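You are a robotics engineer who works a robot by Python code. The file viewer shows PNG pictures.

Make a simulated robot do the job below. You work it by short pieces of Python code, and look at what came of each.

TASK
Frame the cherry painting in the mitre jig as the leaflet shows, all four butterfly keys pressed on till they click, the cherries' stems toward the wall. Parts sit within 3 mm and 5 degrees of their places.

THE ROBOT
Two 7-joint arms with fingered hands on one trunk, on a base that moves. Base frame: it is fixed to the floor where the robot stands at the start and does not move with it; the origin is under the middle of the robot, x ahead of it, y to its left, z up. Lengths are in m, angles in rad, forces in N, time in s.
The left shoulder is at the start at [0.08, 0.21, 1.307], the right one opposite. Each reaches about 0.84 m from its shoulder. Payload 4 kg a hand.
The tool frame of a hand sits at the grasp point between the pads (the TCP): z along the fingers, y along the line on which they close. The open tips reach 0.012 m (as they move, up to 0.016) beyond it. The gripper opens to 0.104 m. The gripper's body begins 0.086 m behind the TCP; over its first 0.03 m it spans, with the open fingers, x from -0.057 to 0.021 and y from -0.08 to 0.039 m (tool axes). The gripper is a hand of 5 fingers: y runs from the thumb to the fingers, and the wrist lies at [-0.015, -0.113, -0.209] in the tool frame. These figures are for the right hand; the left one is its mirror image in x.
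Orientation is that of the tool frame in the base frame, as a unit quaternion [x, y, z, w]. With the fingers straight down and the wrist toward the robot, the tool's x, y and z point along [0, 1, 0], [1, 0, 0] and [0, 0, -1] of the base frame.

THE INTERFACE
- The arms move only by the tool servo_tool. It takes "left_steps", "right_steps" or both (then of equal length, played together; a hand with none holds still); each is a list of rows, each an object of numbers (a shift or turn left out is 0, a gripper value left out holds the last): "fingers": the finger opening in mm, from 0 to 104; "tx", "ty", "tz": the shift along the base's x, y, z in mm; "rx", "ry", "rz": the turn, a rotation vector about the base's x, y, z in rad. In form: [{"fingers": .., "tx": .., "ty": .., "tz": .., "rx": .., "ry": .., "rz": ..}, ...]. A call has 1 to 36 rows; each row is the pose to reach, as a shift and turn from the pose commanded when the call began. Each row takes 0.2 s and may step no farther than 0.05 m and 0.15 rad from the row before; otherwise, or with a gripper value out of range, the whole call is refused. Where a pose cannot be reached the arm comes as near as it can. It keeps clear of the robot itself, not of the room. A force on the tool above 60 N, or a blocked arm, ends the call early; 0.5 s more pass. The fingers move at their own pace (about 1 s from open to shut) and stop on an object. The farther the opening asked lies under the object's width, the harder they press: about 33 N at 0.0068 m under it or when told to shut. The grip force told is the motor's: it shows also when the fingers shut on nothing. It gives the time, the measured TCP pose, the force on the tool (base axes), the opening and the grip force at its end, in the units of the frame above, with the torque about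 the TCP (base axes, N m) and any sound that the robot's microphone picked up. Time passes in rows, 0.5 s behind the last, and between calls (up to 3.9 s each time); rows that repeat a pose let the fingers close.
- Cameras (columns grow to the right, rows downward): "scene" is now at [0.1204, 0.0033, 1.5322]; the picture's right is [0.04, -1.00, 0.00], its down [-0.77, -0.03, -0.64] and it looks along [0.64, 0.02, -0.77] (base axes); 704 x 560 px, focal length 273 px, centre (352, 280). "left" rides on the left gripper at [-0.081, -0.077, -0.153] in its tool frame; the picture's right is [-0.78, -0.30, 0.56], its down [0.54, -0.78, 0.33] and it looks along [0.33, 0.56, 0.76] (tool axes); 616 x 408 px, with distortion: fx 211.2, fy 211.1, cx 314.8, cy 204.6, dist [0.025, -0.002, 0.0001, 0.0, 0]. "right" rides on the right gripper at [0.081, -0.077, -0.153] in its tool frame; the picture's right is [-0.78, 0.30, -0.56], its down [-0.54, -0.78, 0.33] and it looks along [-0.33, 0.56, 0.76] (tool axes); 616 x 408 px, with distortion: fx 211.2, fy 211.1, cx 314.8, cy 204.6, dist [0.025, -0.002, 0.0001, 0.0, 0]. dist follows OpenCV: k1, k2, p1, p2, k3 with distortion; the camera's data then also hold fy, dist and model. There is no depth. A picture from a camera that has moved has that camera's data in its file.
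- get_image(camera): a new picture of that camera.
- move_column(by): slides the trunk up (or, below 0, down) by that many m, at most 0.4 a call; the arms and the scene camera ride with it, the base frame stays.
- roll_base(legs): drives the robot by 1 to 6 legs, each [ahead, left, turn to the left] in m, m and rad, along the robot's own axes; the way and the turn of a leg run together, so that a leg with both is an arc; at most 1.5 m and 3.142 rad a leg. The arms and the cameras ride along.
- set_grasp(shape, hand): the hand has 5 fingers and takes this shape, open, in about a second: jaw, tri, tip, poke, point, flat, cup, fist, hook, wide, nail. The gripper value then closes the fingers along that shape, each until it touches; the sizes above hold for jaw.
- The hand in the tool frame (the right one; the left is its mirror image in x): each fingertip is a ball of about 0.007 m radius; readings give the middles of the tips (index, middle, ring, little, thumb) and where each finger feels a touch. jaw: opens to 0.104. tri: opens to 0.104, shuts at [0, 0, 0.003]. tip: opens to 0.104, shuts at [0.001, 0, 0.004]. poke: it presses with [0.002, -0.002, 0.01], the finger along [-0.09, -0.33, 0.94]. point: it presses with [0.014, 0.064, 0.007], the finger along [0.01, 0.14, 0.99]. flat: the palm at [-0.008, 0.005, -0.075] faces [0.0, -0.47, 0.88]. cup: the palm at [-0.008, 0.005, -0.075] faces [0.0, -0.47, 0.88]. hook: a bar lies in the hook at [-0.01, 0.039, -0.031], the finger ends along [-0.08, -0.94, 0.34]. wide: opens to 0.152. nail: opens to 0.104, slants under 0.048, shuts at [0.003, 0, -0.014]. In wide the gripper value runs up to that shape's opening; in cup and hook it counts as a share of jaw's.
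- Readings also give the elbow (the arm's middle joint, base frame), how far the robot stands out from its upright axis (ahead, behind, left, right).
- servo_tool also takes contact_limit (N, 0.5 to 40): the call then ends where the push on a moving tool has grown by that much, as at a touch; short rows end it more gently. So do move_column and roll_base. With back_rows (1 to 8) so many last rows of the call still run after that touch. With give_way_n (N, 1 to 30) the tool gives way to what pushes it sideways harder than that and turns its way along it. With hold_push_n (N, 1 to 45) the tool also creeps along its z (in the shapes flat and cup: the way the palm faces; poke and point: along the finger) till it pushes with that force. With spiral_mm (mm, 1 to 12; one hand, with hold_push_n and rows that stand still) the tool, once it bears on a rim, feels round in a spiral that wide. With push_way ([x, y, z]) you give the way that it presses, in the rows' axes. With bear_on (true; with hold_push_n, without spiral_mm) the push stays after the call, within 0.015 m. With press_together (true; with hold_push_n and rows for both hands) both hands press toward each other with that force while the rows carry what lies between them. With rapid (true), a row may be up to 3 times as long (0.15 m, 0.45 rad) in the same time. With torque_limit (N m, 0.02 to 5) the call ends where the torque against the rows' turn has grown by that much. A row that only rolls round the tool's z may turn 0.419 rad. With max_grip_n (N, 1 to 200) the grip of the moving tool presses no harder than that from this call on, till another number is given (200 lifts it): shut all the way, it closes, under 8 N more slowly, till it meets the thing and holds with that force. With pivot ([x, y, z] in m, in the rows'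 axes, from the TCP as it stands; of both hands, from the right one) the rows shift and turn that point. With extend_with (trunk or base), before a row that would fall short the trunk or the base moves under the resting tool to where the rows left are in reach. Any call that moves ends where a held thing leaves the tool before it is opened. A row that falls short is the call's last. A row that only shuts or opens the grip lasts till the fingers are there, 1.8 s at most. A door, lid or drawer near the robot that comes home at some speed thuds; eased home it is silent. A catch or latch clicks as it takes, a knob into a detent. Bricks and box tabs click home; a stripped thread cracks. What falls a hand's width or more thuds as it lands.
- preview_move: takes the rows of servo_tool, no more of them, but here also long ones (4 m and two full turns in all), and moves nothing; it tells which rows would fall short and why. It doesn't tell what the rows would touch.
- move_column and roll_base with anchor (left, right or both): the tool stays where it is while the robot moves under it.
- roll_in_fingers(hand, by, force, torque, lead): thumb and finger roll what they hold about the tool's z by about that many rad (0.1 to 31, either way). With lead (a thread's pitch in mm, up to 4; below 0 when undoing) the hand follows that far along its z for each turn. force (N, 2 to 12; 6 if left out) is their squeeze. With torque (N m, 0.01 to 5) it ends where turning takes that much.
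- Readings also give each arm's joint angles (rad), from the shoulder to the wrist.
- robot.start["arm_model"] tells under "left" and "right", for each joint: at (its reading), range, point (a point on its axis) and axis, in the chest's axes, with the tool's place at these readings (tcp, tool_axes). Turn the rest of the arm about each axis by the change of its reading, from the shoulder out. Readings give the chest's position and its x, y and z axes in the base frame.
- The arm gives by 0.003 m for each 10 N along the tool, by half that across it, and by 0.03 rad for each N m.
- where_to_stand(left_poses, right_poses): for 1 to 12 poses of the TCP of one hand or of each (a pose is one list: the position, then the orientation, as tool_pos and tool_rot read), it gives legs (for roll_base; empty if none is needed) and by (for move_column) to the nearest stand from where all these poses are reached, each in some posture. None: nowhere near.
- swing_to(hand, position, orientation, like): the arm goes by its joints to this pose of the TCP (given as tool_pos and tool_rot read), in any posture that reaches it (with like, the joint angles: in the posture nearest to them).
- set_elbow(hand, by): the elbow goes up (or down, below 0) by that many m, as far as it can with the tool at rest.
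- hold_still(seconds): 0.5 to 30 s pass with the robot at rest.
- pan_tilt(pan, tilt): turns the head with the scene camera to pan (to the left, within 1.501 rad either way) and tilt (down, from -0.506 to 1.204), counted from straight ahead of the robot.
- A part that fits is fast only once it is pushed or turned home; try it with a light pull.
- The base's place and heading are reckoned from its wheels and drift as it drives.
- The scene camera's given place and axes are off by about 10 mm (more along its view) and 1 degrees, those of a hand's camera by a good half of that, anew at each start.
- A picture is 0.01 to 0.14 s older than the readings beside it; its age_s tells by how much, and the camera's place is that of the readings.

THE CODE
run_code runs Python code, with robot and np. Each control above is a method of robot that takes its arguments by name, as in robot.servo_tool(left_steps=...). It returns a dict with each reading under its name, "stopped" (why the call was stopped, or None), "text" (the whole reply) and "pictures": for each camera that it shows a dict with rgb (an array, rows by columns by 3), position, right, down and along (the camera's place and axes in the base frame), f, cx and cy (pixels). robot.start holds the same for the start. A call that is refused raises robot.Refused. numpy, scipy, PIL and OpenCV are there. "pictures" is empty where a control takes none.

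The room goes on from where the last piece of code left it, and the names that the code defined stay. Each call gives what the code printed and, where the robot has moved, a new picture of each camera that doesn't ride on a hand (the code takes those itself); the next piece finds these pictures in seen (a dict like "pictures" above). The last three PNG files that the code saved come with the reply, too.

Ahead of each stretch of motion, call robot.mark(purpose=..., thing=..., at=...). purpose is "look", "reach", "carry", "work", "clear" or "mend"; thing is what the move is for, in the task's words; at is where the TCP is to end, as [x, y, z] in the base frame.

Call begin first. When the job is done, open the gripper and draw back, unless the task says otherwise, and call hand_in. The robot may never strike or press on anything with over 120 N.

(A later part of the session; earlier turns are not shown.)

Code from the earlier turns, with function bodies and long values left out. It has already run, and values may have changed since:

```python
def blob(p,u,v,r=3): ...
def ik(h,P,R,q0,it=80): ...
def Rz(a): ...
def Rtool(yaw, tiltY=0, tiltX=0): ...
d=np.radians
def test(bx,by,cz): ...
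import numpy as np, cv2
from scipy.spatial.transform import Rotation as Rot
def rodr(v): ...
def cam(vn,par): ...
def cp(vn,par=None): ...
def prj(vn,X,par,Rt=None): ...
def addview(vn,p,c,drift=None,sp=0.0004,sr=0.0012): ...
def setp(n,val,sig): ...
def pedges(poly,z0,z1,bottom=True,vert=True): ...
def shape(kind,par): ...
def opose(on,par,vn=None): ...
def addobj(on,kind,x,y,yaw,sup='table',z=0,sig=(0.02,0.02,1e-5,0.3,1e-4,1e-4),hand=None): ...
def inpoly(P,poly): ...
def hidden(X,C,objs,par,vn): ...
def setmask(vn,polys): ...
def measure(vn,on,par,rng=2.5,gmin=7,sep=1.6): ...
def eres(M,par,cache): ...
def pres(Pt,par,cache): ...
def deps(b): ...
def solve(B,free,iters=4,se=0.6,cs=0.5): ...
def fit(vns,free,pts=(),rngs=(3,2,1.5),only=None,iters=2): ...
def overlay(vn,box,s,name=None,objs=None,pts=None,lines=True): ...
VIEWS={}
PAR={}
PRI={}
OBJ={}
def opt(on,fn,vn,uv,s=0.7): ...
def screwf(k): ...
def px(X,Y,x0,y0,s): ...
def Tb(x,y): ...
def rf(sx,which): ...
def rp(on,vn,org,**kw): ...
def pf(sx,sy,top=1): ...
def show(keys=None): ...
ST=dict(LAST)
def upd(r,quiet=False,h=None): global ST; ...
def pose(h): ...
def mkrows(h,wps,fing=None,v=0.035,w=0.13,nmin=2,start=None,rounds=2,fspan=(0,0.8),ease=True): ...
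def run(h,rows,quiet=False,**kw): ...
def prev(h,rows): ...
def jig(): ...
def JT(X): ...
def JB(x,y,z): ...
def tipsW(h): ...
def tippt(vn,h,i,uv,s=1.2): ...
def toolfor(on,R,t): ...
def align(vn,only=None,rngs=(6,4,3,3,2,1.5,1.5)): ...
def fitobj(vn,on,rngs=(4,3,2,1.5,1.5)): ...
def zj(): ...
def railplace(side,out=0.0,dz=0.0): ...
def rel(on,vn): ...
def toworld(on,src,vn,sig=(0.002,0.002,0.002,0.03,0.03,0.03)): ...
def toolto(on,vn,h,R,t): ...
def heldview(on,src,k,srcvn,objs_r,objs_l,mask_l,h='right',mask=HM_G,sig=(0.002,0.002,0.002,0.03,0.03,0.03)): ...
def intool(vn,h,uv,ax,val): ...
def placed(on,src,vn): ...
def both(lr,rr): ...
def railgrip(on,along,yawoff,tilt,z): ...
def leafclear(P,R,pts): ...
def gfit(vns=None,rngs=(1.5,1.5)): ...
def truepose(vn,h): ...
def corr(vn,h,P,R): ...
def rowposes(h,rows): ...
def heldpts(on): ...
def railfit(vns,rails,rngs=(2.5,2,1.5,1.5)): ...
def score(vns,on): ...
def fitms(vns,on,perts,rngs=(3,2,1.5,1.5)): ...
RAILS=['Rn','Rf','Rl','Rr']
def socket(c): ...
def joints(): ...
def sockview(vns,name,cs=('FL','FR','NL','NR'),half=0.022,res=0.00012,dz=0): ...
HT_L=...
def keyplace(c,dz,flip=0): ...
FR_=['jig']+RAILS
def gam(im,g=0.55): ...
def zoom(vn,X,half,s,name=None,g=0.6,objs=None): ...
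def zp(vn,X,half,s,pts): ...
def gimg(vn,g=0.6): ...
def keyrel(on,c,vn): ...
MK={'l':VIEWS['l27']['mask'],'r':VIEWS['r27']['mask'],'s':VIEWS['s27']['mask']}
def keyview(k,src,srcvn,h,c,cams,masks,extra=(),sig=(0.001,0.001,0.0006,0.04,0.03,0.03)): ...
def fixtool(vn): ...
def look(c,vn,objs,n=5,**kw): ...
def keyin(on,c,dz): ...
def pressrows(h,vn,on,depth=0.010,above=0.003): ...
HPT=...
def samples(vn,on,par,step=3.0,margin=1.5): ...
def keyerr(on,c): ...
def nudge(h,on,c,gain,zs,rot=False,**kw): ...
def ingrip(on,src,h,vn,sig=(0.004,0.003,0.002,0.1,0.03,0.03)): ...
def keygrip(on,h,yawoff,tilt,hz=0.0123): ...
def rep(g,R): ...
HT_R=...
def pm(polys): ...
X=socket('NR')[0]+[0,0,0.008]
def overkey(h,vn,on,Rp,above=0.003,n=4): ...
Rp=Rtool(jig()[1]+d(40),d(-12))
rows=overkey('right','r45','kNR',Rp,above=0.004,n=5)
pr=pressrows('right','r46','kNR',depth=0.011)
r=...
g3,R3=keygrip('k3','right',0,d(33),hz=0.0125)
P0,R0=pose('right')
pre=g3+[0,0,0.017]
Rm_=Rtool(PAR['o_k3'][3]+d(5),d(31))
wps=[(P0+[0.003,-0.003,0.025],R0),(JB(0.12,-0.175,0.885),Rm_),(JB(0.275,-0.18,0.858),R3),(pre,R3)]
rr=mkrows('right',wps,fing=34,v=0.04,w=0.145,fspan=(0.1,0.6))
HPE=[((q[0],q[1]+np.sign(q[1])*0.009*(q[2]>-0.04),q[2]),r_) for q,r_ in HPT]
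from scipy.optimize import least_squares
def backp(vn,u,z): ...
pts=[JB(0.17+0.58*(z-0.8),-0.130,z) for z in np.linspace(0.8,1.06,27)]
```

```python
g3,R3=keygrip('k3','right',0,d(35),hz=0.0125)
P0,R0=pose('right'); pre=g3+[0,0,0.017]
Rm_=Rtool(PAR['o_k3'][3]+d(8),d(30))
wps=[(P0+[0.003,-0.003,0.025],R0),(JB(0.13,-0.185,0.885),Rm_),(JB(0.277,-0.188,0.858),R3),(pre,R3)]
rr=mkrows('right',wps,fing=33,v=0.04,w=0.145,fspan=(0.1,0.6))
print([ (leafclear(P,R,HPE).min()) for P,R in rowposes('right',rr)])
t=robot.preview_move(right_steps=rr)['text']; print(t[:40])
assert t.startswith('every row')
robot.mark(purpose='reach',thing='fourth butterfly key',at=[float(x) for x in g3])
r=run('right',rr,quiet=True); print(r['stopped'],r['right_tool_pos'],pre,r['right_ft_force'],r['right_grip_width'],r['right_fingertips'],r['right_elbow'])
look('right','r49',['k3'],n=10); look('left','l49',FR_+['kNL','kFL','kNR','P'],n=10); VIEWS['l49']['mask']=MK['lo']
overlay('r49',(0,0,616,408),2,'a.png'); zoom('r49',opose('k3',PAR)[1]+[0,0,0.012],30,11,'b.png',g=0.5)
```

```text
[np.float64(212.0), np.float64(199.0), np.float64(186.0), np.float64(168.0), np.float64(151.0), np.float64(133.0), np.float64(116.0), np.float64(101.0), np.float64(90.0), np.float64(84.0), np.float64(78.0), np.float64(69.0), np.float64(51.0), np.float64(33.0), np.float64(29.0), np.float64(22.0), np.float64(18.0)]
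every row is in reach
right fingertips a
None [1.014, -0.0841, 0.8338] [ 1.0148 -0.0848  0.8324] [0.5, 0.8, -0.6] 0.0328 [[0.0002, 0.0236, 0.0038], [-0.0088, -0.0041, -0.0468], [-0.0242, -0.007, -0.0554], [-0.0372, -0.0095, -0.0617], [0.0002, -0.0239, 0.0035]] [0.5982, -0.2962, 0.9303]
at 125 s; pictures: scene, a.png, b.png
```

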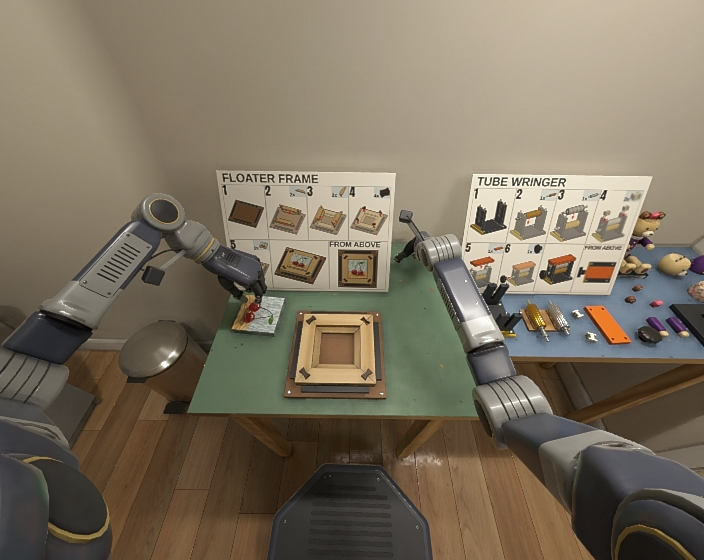

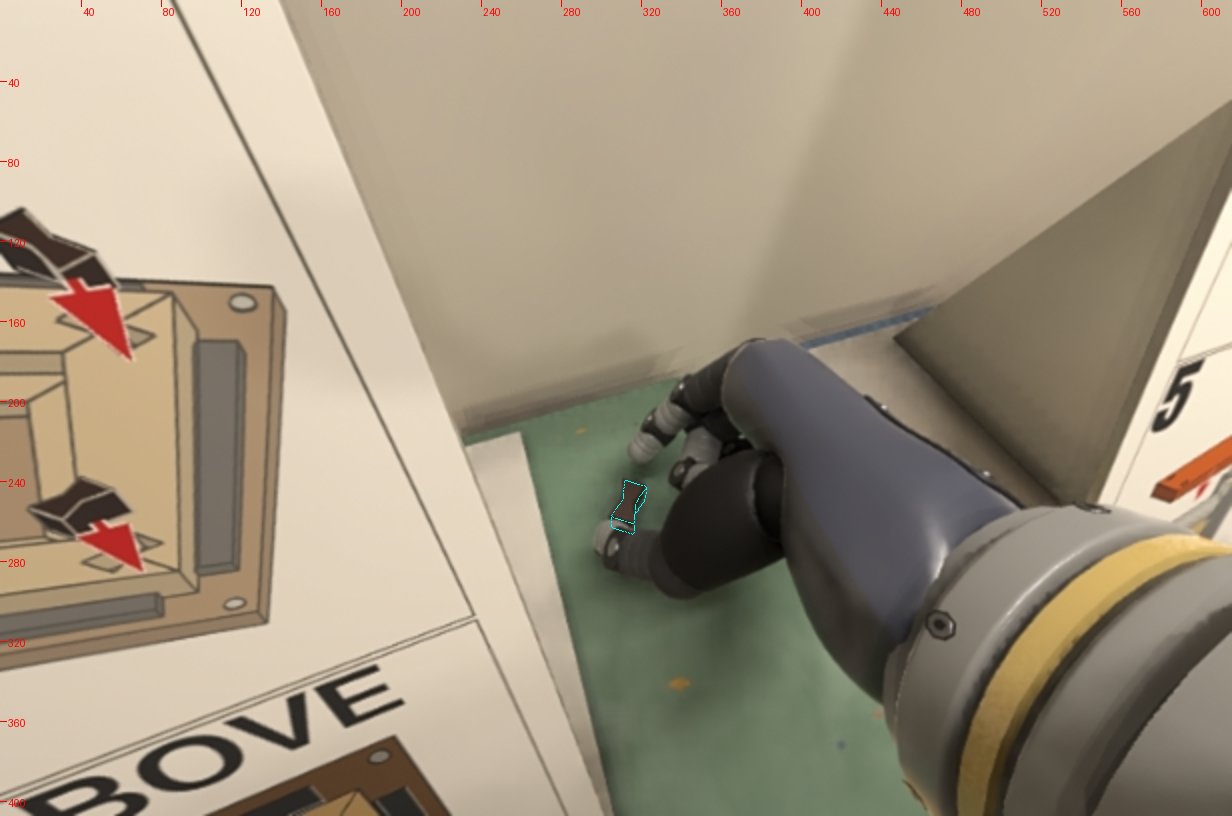

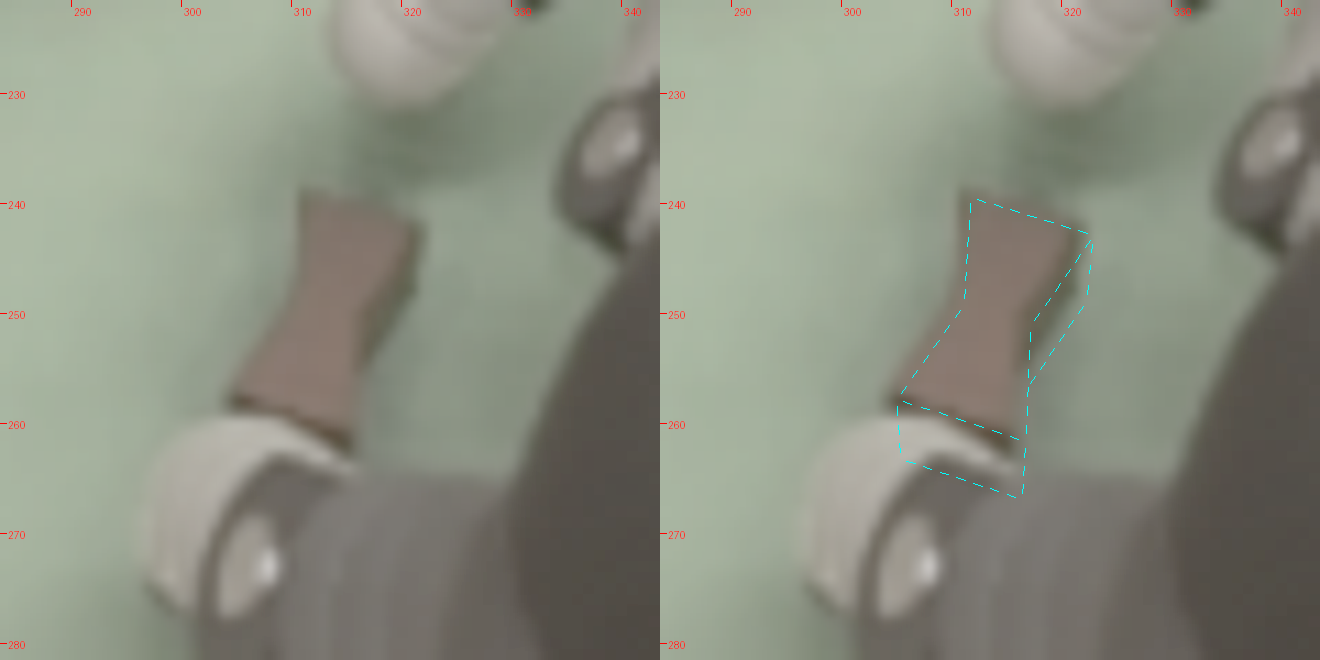

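```python
HT_R2=[(425,170),(390,157),(368,163),(322,203),(311,222),(314,232),(324,234),(333,232),(333,245),(338,250),(329,263),(317,263),(306,258),(297,260),(294,278),(340,300),(390,280),(430,350),(530,408),(616,408),(616,250)]
setmask('r49',[HT_R2]); PRI['v_r49']=(np.zeros(6),np.array([0.0008,0.0008,0.0008,0.003,0.003,0.003]))
PRI['o_k3']=(PAR['o_k3'].copy(),np.array([0.0005,0.0005,1e-5,0.02,1e-4,1e-4]))
e,B=fit(['r49'],['v_r49','o_k3'],rngs=(2.5,2,1.5,1.5),iters=3); print(e,np.round(PAR['v_r49']*1000,2)); show(['o_k3'])
ti,tt_=np.array([0.0012,0.0165,0.0049]),np.array([0.0,-0.018,0.0029])
Rg=Rtool(PAR['o_k3'][3],d(35)); ax=Rz(PAR['o_k3'][3])[:,0]; u=Rg@(ti-tt_); u/=np.linalg.norm(u)
rv=np.cross(u,ax); print('comp deg',np.degrees(rv)); Rg=rodr(rv*0.8)@Rg
g3=opose('k3',PAR)[1]+[0,0,0.0125]-Rg@((ti+tt_)/2); print(leafclear(g3,Rg,HPE))
Pc,Rc=corr('r49','right',g3,Rg); print(Pc-pose('right')[0])
zoom('r49',opose('k3',PAR)[1]+[0,0,0.012],30,11,'b.png',g=0.5)
assert leafclear(g3,Rg,HPE).min()>10
r=run('right',mkrows('right',[(Pc,Rc)],v=0.008,w=0.04),quiet=True)
print(r['stopped'],r['right_tool_pos'],Pc,r['right_ft_force'],r.get('right_touch'))
look('right','r50',['k3'],n=8); setmask('r50',[HT_R2]); PRI['v_r50']=(PAR['v_r49']*0.5,np.array([0.0006,0.0006,0.0006,0.003,0.003,0.003]))
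align('r50',rngs=(3,2,1.5,1.5))
Pt,Rt=truepose('r50','right'); err=Rz(PAR['o_k3'][3]).T@(Pt-g3)*1000; print('err mm',np.round(err,2))
zoom('r50',opose('k3',PAR)[1]+[0,0,0.012],30,11,'a.png',g=0.5)
if abs(err[0])<2 and abs(err[1])<1.2 and abs(err[2])<1.3:
    r=run('right',[dict(fingers=0)],quiet=True,max_grip_n=10)
    print(r['stopped'],r['right_grip_width'],r['right_finger_force'],r['right_ft_force'],r.get('right_touch'),r['right_fingertips'])
    look('right','r51',['k3'],n=10); PAR['v_r51']=PAR['v_r50'].copy()
    zoom('r51',opose('k3',PAR)[1]+[0,0,0.012],30,11,'c.png',g=0.5)
```

```text
0.1732792702744112 [-0.51 -0.48 -0.28 -1.07  1.61 -0.52]
o_k3 [1016.   -82.3    0.  -433.2   -0.    -0. ] [ 0.5  0.5  0.  15.4  0.1  0.1]
comp deg [-0.6608 -1.4287 -3.5296]
[55. 67. 81. 73. 74. 76. 70. 44. 19. 16. 23. 41. 62. 95. 21.]
[ 0.0034 -0.0012 -0.0192]
None [1.0177, -0.0869, 0.8142] [ 1.0174 -0.0853  0.8146] [0.2, -0.3, 0.2] None
r50 res 0.16 [-0.2 -0.2 -0.2  0.1  0.7 -0.2] 51
err mm [ 1.29 -1.19 -1.93]
at 126 s; pictures: scene, b.png, a.png
```

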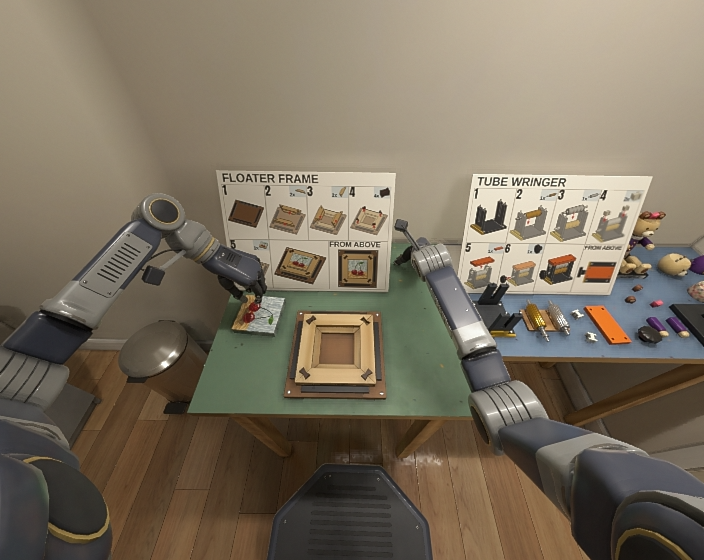

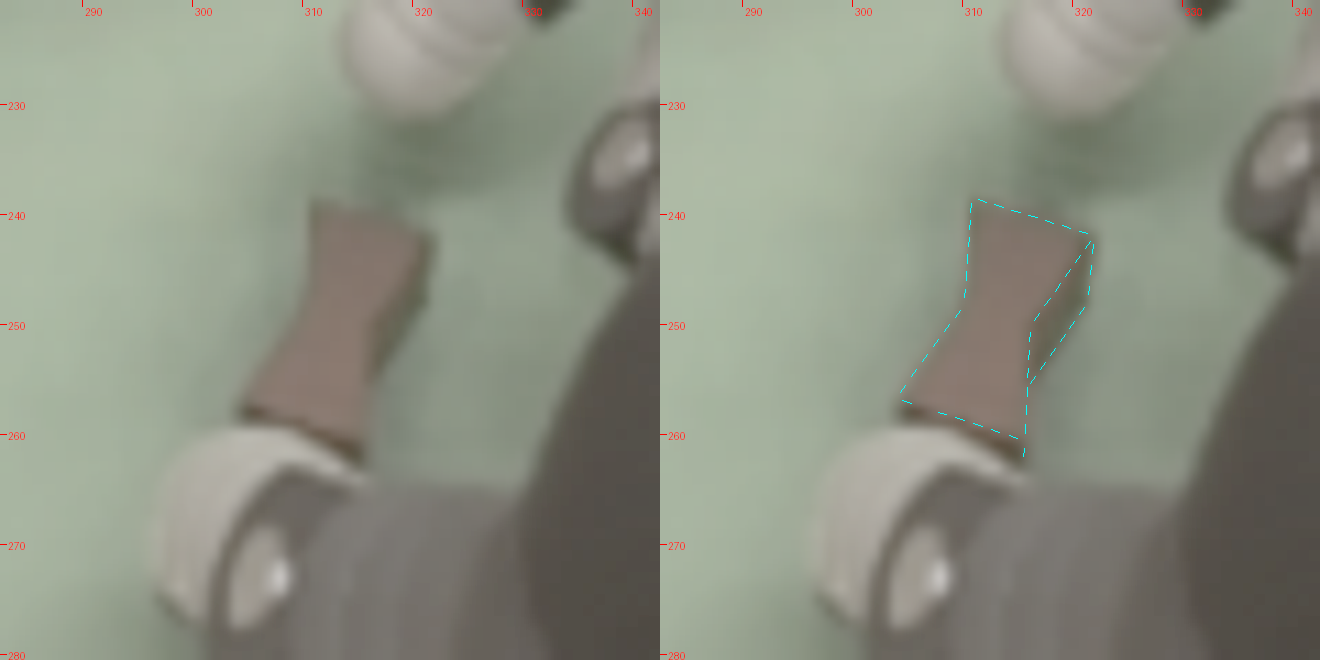

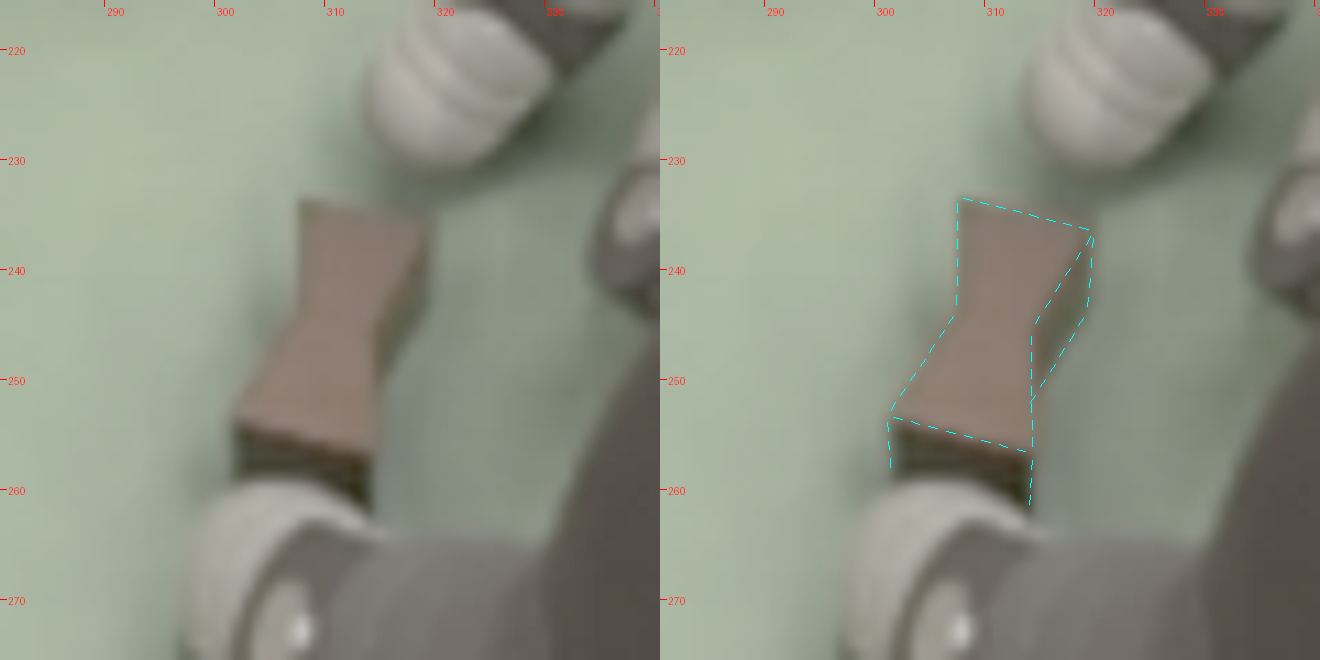

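```python
dl=-(Rz(PAR['o_k3'][3])@(err*np.array([0.5,0.7,0.85])))
b=dict(tx=float(dl[0]),ty=float(dl[1]),tz=float(dl[2]))
r=run('right',[dict(b,fingers=28),dict(b,fingers=0)],quiet=True,max_grip_n=10)
print(r['stopped'],r['right_tool_pos'],r['right_grip_width'],r['right_finger_force'],r['right_ft_force'],r.get('right_touch'),r['right_fingertips'])
look('right','r51',['k3'],n=10); PAR['v_r51']=PAR['v_r50'].copy()
Pt,Rt=truepose('r51','right'); tips=np.array(ST['right_fingertips'])[[0,4]]@Rt.T+Pt
print(np.round((tips-opose('k3',PAR)[1])@Rz(PAR['o_k3'][3])*1000,1))
zoom('r51',opose('k3',PAR)[1]+[0,0,0.012],30,11,'c.png',g=0.5)
```

```text
None [1.0175, -0.087, 0.8156] 0.021 10.2 [0.1, 0.6, -0.5] [[0.0016, 0.0119, 0.0027], None, None, None, [0.001, -0.0098, 0.0028]] [[0.0011, 0.0171, 0.0039], [-0.0095, -0.0048, -0.0535], [-0.0255, -0.0067, -0.0601], [-0.035, -0.0089, -0.0677], [-0.0002, -0.0149, 0.0015]]
[[ 19.3  -0.7  12.2]
 [-12.8  -1.6  12.7]]
at 128 s; pictures: scene, c.png
```

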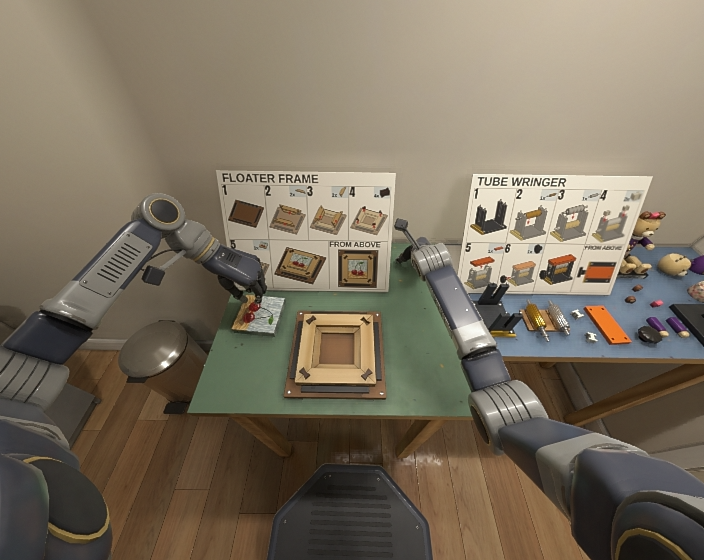

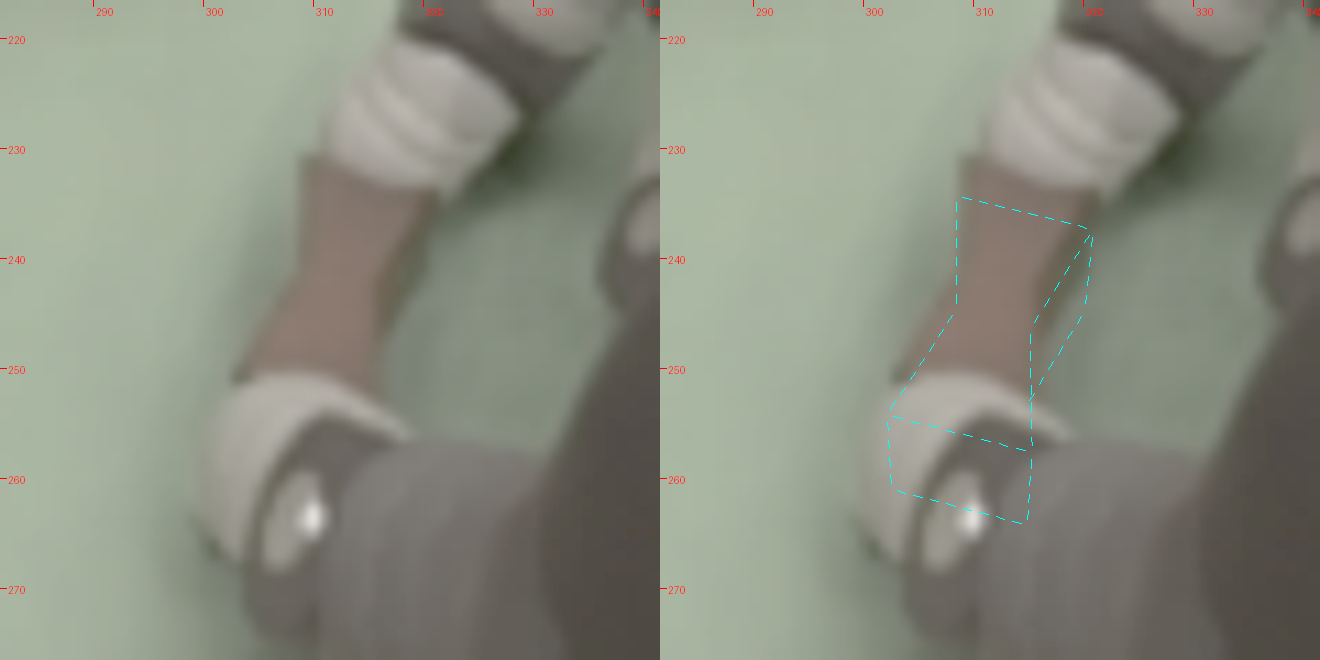

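```python
HG_R2=[(425,170),(390,157),(368,163),(322,203),(310,222),(311,229.5),(318,232),(323,232.5),(330,230),(335,232),(335,245),(338,250),(329,256),(319,255),(312,250.5),(306,249.5),(300,253),(298,272),(340,300),(390,280),(430,350),(530,408),(616,408),(616,250)]
setmask('r51',[HG_R2]); MK['r2']=VIEWS['r51']['mask']; gimg('r51')
x0=PAR['o_k3'].copy(); x0[2]=0.8; x0[:2]+=Rz(x0[3])[:2,0]*0.003
OBJ['K51']=dict(kind='key',on=None,hand=None); setp('o_K51',x0,(0.001,0.001,0.0003,0.06,0.04,0.04)); VIEWS['r51']['objs']=['K51']
fitobj('r51','K51',rngs=(2,1.5,1.5))
zoom('r51',opose('K51',PAR)[1]+[0,0,0.012],30,11,'c.png',g=0.5)
ingrip('K3h','K51','right','r51'); print(PAR['o_K3h'],np.degrees(PAR['o_K3h'][3:]))
# rails after the third key
align('l49',only=FR_,rngs=(4,3,2,1.5,1.5)); gimg('l49'); railfit(['l49','r47'],RAILS); joints()
Pn,Rn=toolfor('K3h',*keyplace('FR',0.004,0)); print(JT(Pn)); print(np.round(Rz(-jig()[1])@Rn,2))
print('hand pts above rail top',np.round([(Pn+Rn@np.array(q))[2]-r_-0.8304 for q,r_ in HPE],3)); print(leafclear(Pn,Rn,HPE))
P0,R0=pose('right')
wps=[(P0+Rz(jig()[1])@[-0.006,-0.006,0.03],R0),(JB(0.14,-0.18,0.875),R0),(Pn+[0,0,0.018],Rn),(Pn,Rn)]
rr=mkrows('right',wps,v=0.04,w=0.14)
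for P,R in rowposes('right',rr): print(np.round(JT(P),3),leafclear(P,R,HPE).min(),np.round(min((P+R@q)[2] for q,_ in heldpts('K3h')),4))
print(robot.preview_move(right_steps=rr)['text'][:500])
```

```text
res 0.10 38 o_K51 [1019.6  -83.2  800.  -427.6  -15.8   11.2] [ 0.4  0.4  0.3 21.2 20.5 33.5]
[-0.0053 -0.0011 -0.014  -1.5462 -0.6278  0.0576] [-88.5931 -35.9675   3.3028]
l49 res 0.14 [-0.3  0.1 -0.3  1.5  0.8  0.2] 697
res 0.19 [array([-0.6,  0.2, -0.3,  1.4,  1.3,  1.9]), array([ 0.1, -0.1,  0. , -0.3, -1.3,  1.2])]
Rn in jig frame mm [-82.53  -0.25   0.  ] yaw 90.06 tilt [0. 0.]
Rf in jig frame mm [82.65 -0.52  0.  ] yaw -89.92 tilt [0. 0.]
Rl in jig frame mm [-0.04 82.18  0.  ] yaw 0.18 tilt [0. 0.]
Rr in jig frame mm [  0.64 -82.47   0.  ] yaw -179.80 tilt [0. 0.]
NL [-64.4  63.9] offset 0.28 gap 0.56
FL [64.3 64. ] offset -0.27 gap 1.01
FR [ 64.7 -64.5] offset 0.32 gap -0.12
NR [-64.  -64.5] offset 0.41 gap 1.05
[ 0.0662 -0.0685  0.8488]
[[-0.57  0.73 -0.38]
 [ 0.58  0.68  0.45]
 [ 0.59  0.04 -0.81]]
hand pts above rail top [0.009 0.02  0.039 0.073 0.028 0.023 0.021 0.045 0.007 0.023 0.053 0.065 0.097 0.122 0.159]
[ 90.  84.  80.  93.  81.  71.  66.  57. 123. 133. 131. 100. 137. 146. 210.]
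[ 0.292 -0.183  0.836] 22.0 0.821
[ 0.258 -0.184  0.852] 23.0 0.8375
[ 0.22  -0.182  0.86 ] 25.0 0.8449
[ 0.181 -0.181  0.867] 43.0 0.8524
[ 0.145 -0.172  0.872] 62.0 0.8578
[ 0.135 -0.166  0.873] 59.0 0.8585
[ 0.126 -0.158  0.873] 56.0 0.8585
[ 0.119 -0.148  0.873] 53.0 0.8581
[ 0.112 -0.138  0.872] 51.0 0.8573
[ 0.105 -0.127  0.871] 53.0 0.8566
[ 0.098 -0.117  0.87 ] 57.0 0.8559
[ 0.091 -0.107  0.87 ] 63.0 0.8552
[ 0.085 -0.096  0.869] 69.0 0.8544
[ 0.079 -0.089  0.868] 68.0 0.8535
[ 0.075 -0.082  0.867] 62.0 0.8524
[ 0.067 -0.069  0.86 ] 62.0 0.8457
[ 0.066 -0.068  0.849] 57.0 0.8345
every row is in reach
right fingertips at the last pose, as now bent (base frame): [[0.773, -0.018, 0.846], [0.795, -0.06, 0.886], [0.808, -0.072, 0.882], [0.818, -0.08, 0.881], [0.757, -0.046, 0.846]]
at 128 s; pictures: scene, c.png
```

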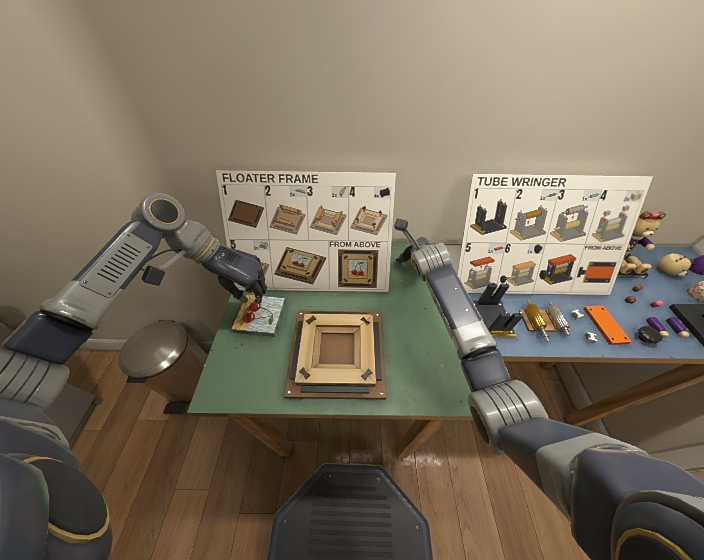

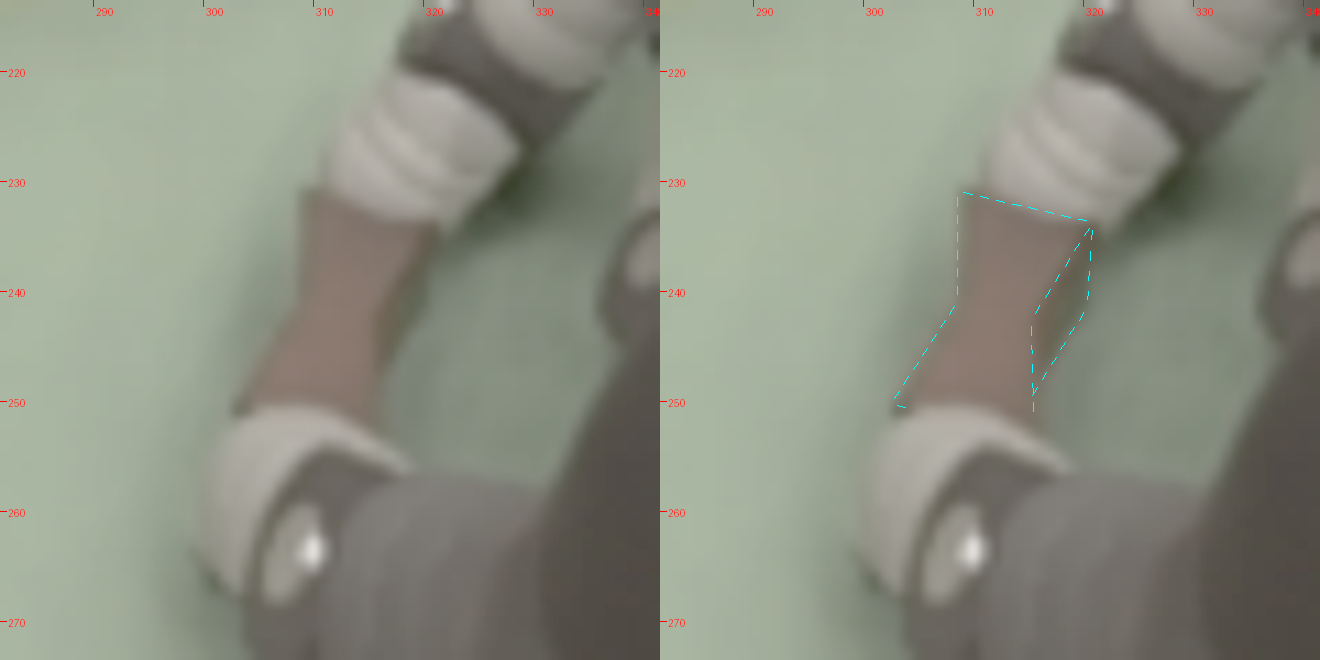

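```python
Rmid=rodr([0,0,d(18)])@R0
wps=[(P0+Rz(jig()[1])@[-0.006,-0.006,0.03],R0),(JB(0.15,-0.18,0.872),Rmid),(Pn+[0,0,0.018],Rn),(Pn,Rn)]
rr=mkrows('right',wps,v=0.04,w=0.14)
cl=[leafclear(P,R,HPE).min() for P,R in rowposes('right',rr)]; print(cl); assert min(cl)>=18
assert robot.preview_move(right_steps=rr)['text'].startswith('every row')
robot.mark(purpose='carry',thing='fourth butterfly key',at=[float(x) for x in Pn-[0,0,0.007]])
r=run('right',rr,quiet=True); print(r['stopped'],r['right_tool_pos'],Pn,r['right_grip_width'],r.get('right_touch'),r['right_elbow'])
KS=['kNL','kFL','kNR']
look('right','r52',FR_+KS+['K3h'],n=10); look('left','l52',FR_+KS+['K3h'],n=10)
overlay('r52',(150,100,460,400),4,'a.png'); overlay('l52',(230,30,430,210),6,'b.png')
```

```text
[np.float64(22.0), np.float64(26.0), np.float64(28.0), np.float64(44.0), np.float64(50.0), np.float64(46.0), np.float64(43.0), np.float64(41.0), np.float64(46.0), np.float64(54.0), np.float64(62.0), np.float64(65.0), np.float64(60.0), np.float64(62.0), np.float64(57.0)]
None [0.766, -0.0349, 0.8488] [ 0.7663 -0.0343  0.8488] 0.0198 [[-0.0001, 0.0126, 0.0037], None, None, None, [0.0001, -0.01, 0.002]] [0.5541, -0.3356, 0.9095]
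at 131 s; pictures: scene, a.png, b.png
```

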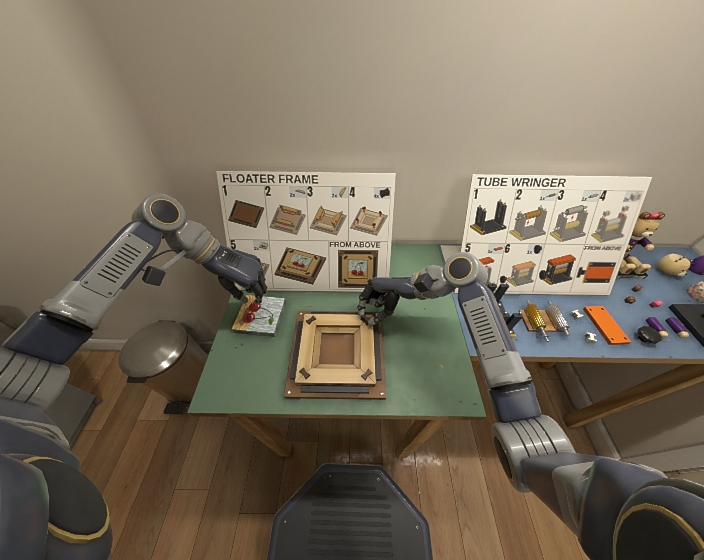

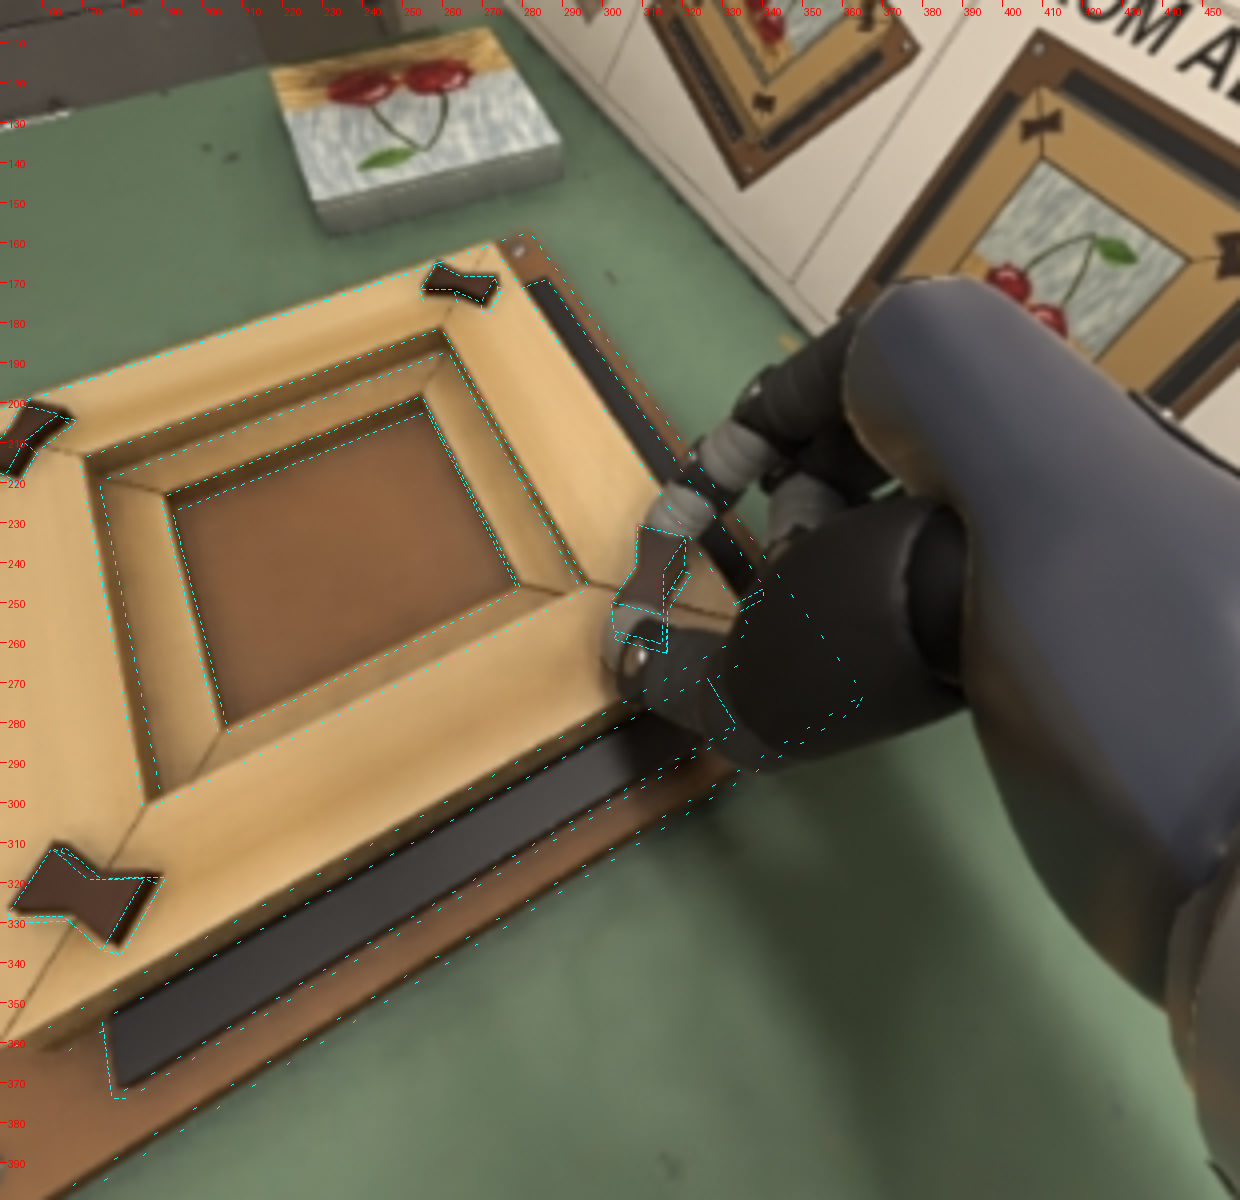

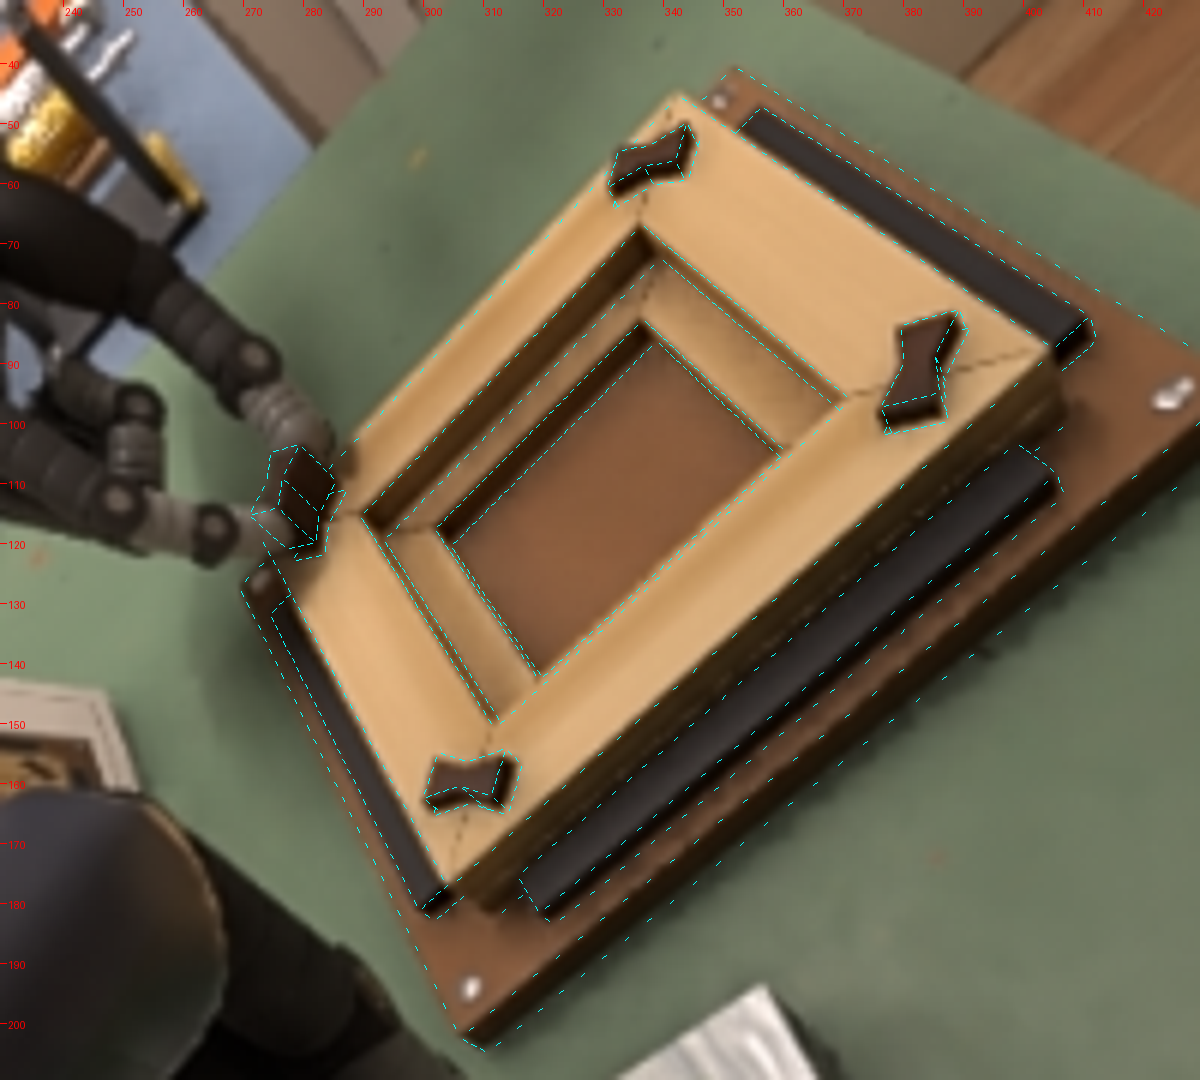

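```python
VIEWS['r52']['mask']=MK['r2']
setmask('l52',[HT_L,[(230,55),(255,66),(276,85),(287,100),(286,107),(281,103),(274,103),(270,112),(276,115),(278,120),(274,124),(250,124),(230,120)]]); MK['l52']=VIEWS['l52']['mask']
for v in('r52','l52'): align(v,only=FR_,rngs=(4,3,2,1.5,1.5)); gimg(v)
toworld('K52','K3h','r52',(0.001,0.001,0.0008,0.04,0.08,0.04))
for v in('l52','r52'): VIEWS[v]['objs']=FR_+KS+['K52']
railfit(['l49','r52','l52'],RAILS); joints()
toworld('K52','K3h','r52',(0.001,0.001,0.0008,0.04,0.08,0.04))
keyrel('K52','FR','r52'); fitobj(['r52','l52'],'K52',rngs=(2,1.5,1.5)); keyrel('K52','FR','r52')
X=socket('FR')[0]+[0,0,0.008]
zoom('r52',X,24,14,'a.png',g=0.45); zoom('l52',X,16,21,'b.png',g=0.5); zoom('l49',socket('FR')[0],14,24,'c.png',g=0.7)
```

```text
r52 res 0.13 [-0.3 -0.9 -0.2 -1.3  1.1 -0.3] 848
l52 res 0.13 [-0.3  0.1 -0.4  1.5  0.8  0.2] 682
res 0.19 [array([-0.7,  0.2, -0.3,  1.5,  1.2,  1.7]), array([-0.5, -0.9, -0.1, -1.3,  0.2,  0.4]), array([-0.3,  0.1, -0.4,  1.6,  0.9,  0.2])]
Rn in jig frame mm [-82.62  -0.33   0.  ] yaw 90.00 tilt [0. 0.]
Rf in jig frame mm [82.51  0.16  0.  ] yaw -89.87 tilt [0. 0.]
Rl in jig frame mm [-0.45 82.25  0.  ] yaw 0.23 tilt [0. 0.]
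Rr in jig frame mm [ -0.58 -82.39   0.  ] yaw -179.77 tilt [0. 0.]
NL [-64.6  63.9] offset -0.05 gap 0.38
FL [64.1 64.4] offset 0.25 gap 0.77
FR [ 64.1 -64.1] offset 0.75 gap 1.08
NR [-64.7 -64.6] offset -0.26 gap 0.18
K52 vs socket FR (long, across, up) mm [-0.72  0.32  2.32] yaw 0.0 tilt [-0.1  0. ]
res 0.16 64 o_K52 [ 763.3  -31.7  832.6 1025.   -53.8    4.5] [ 0.3  0.3  0.4 19.  22.3 31.3]
K52 vs socket FR (long, across, up) mm [-0.92 -0.64  2.07] yaw 0.1 tilt [-3.1  0.3]
at 131 s; pictures: a.png, b.png, c.png
```

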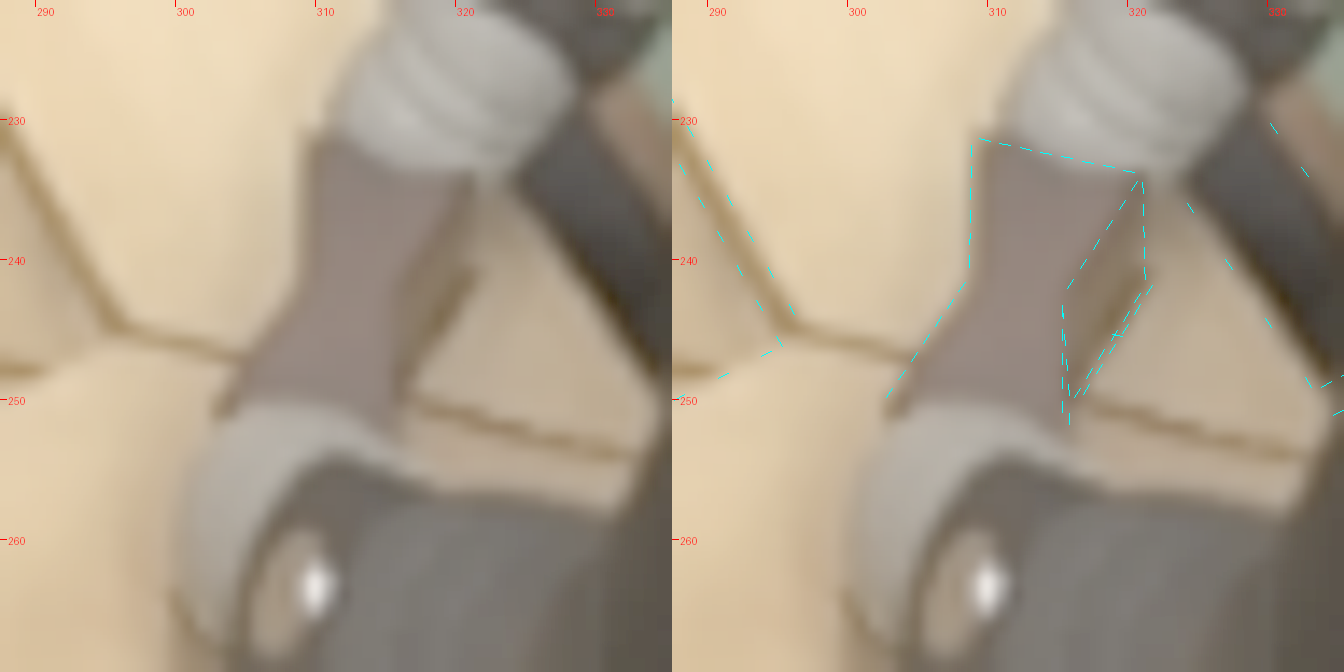

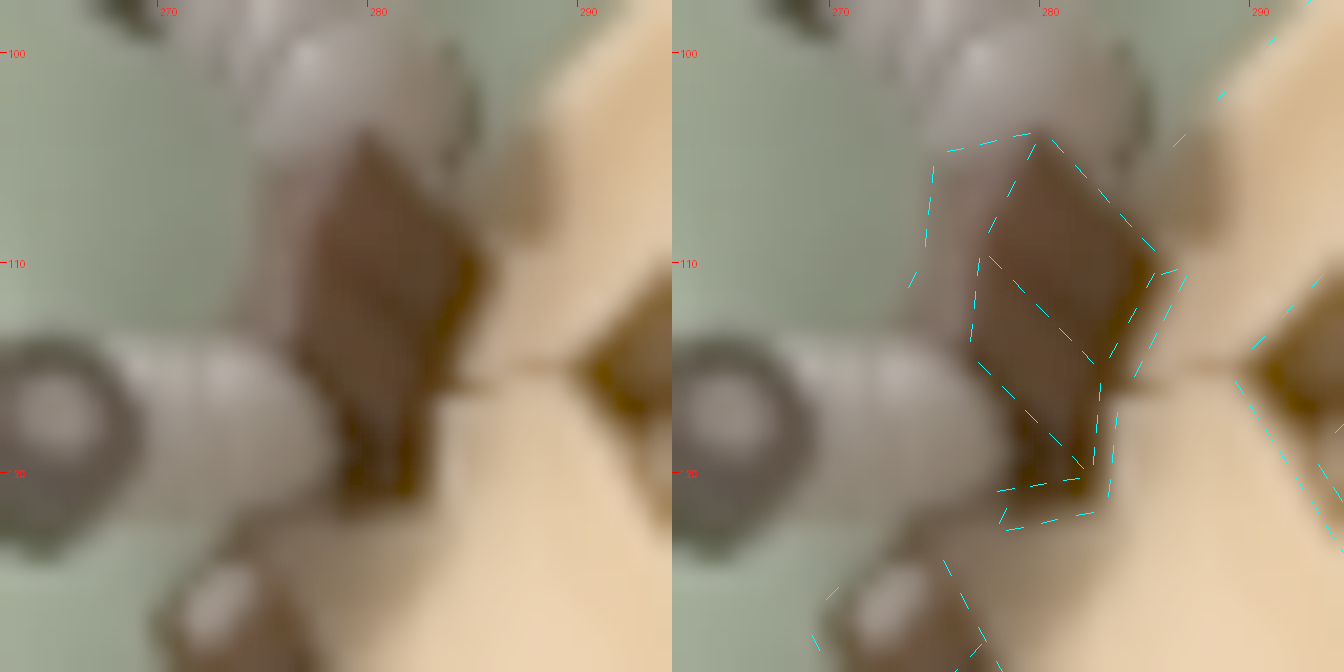

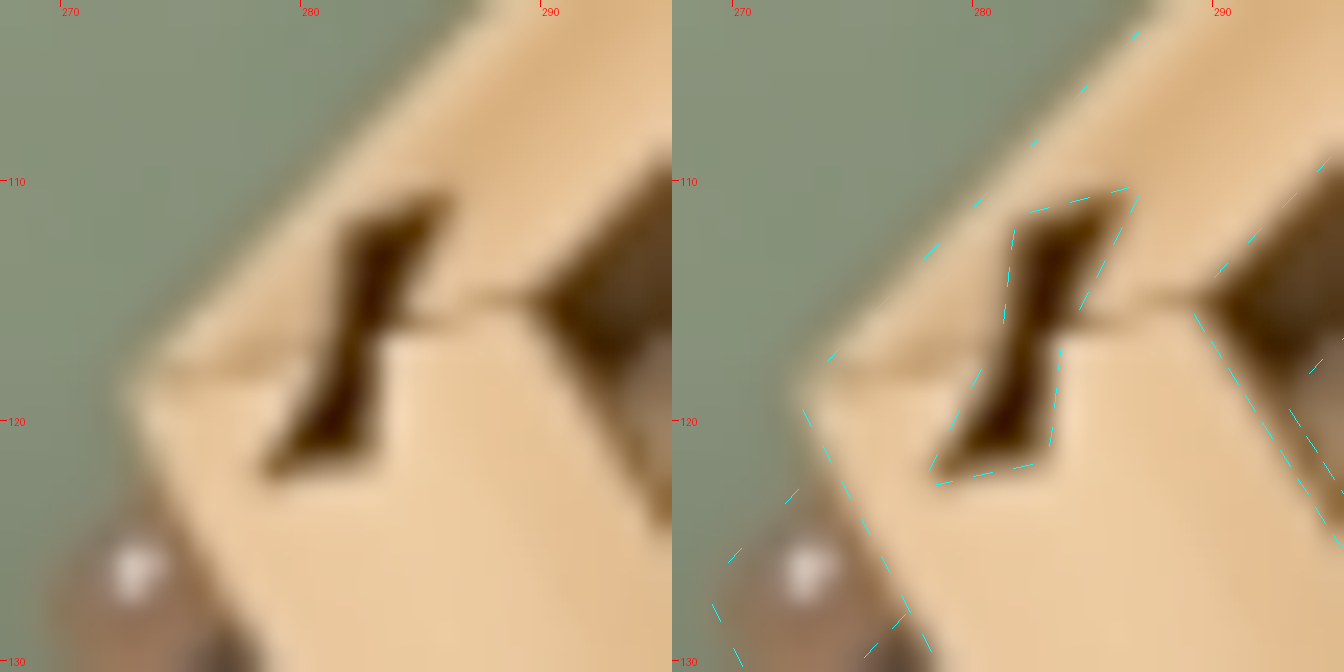

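```python
x=PAR['o_K52']; x[4]*=0.7; x[:2]+=(keyplace('FR',0)[0]@[0,0.00035,0])[:2]
r=nudge('right','K52','FR',0.7,[1.2],rot=True)
masks={'r':MK['r2'],'l':MK['l52']}
keyview(53,'K52','r52','right','FR',['right','left'],masks,extra=KS,sig=(0.001,0.001,0.0006,0.04,0.05,0.04))
```

```text
{'tx': 0.638377340578235, 'ty': 0.2678308609165263, 'rx': 0.02341561488006745, 'ry': 0.029827205474685273, 'rz': -0.002352719177808949, 'tz': -0.8691942638501049}
None [0.7669, -0.0338, 0.8476] [-0.9, -0.2, -0.2] [[-0.0005, 0.0122, 0.0042], None, None, None, [0.0, -0.0104, 0.0021]] []
r53 res 0.14 [-0.1 -0.1 -0.3 -0.4 -0.7 -0.2] 780
l53 res 0.12 [-0.4  0.1 -0.4  1.4  1.   0.2] 684
K53 vs socket FR (long, across, up) mm [-0.41 -0.53  1.72] yaw -1.1 tilt [ 0.1 -0. ]
res 0.16 65 o_K53 [ 763.7  -31.3  832.  1022.2  -11.8    1.7] [ 0.3  0.3  0.4 19.1 20.4 31.4]
K53 vs socket FR (long, across, up) mm [-0.37 -0.79  1.52] yaw -0.0 tilt [-0.7  0.1]
at 132 s; pictures: scene, a.png, b.png
```

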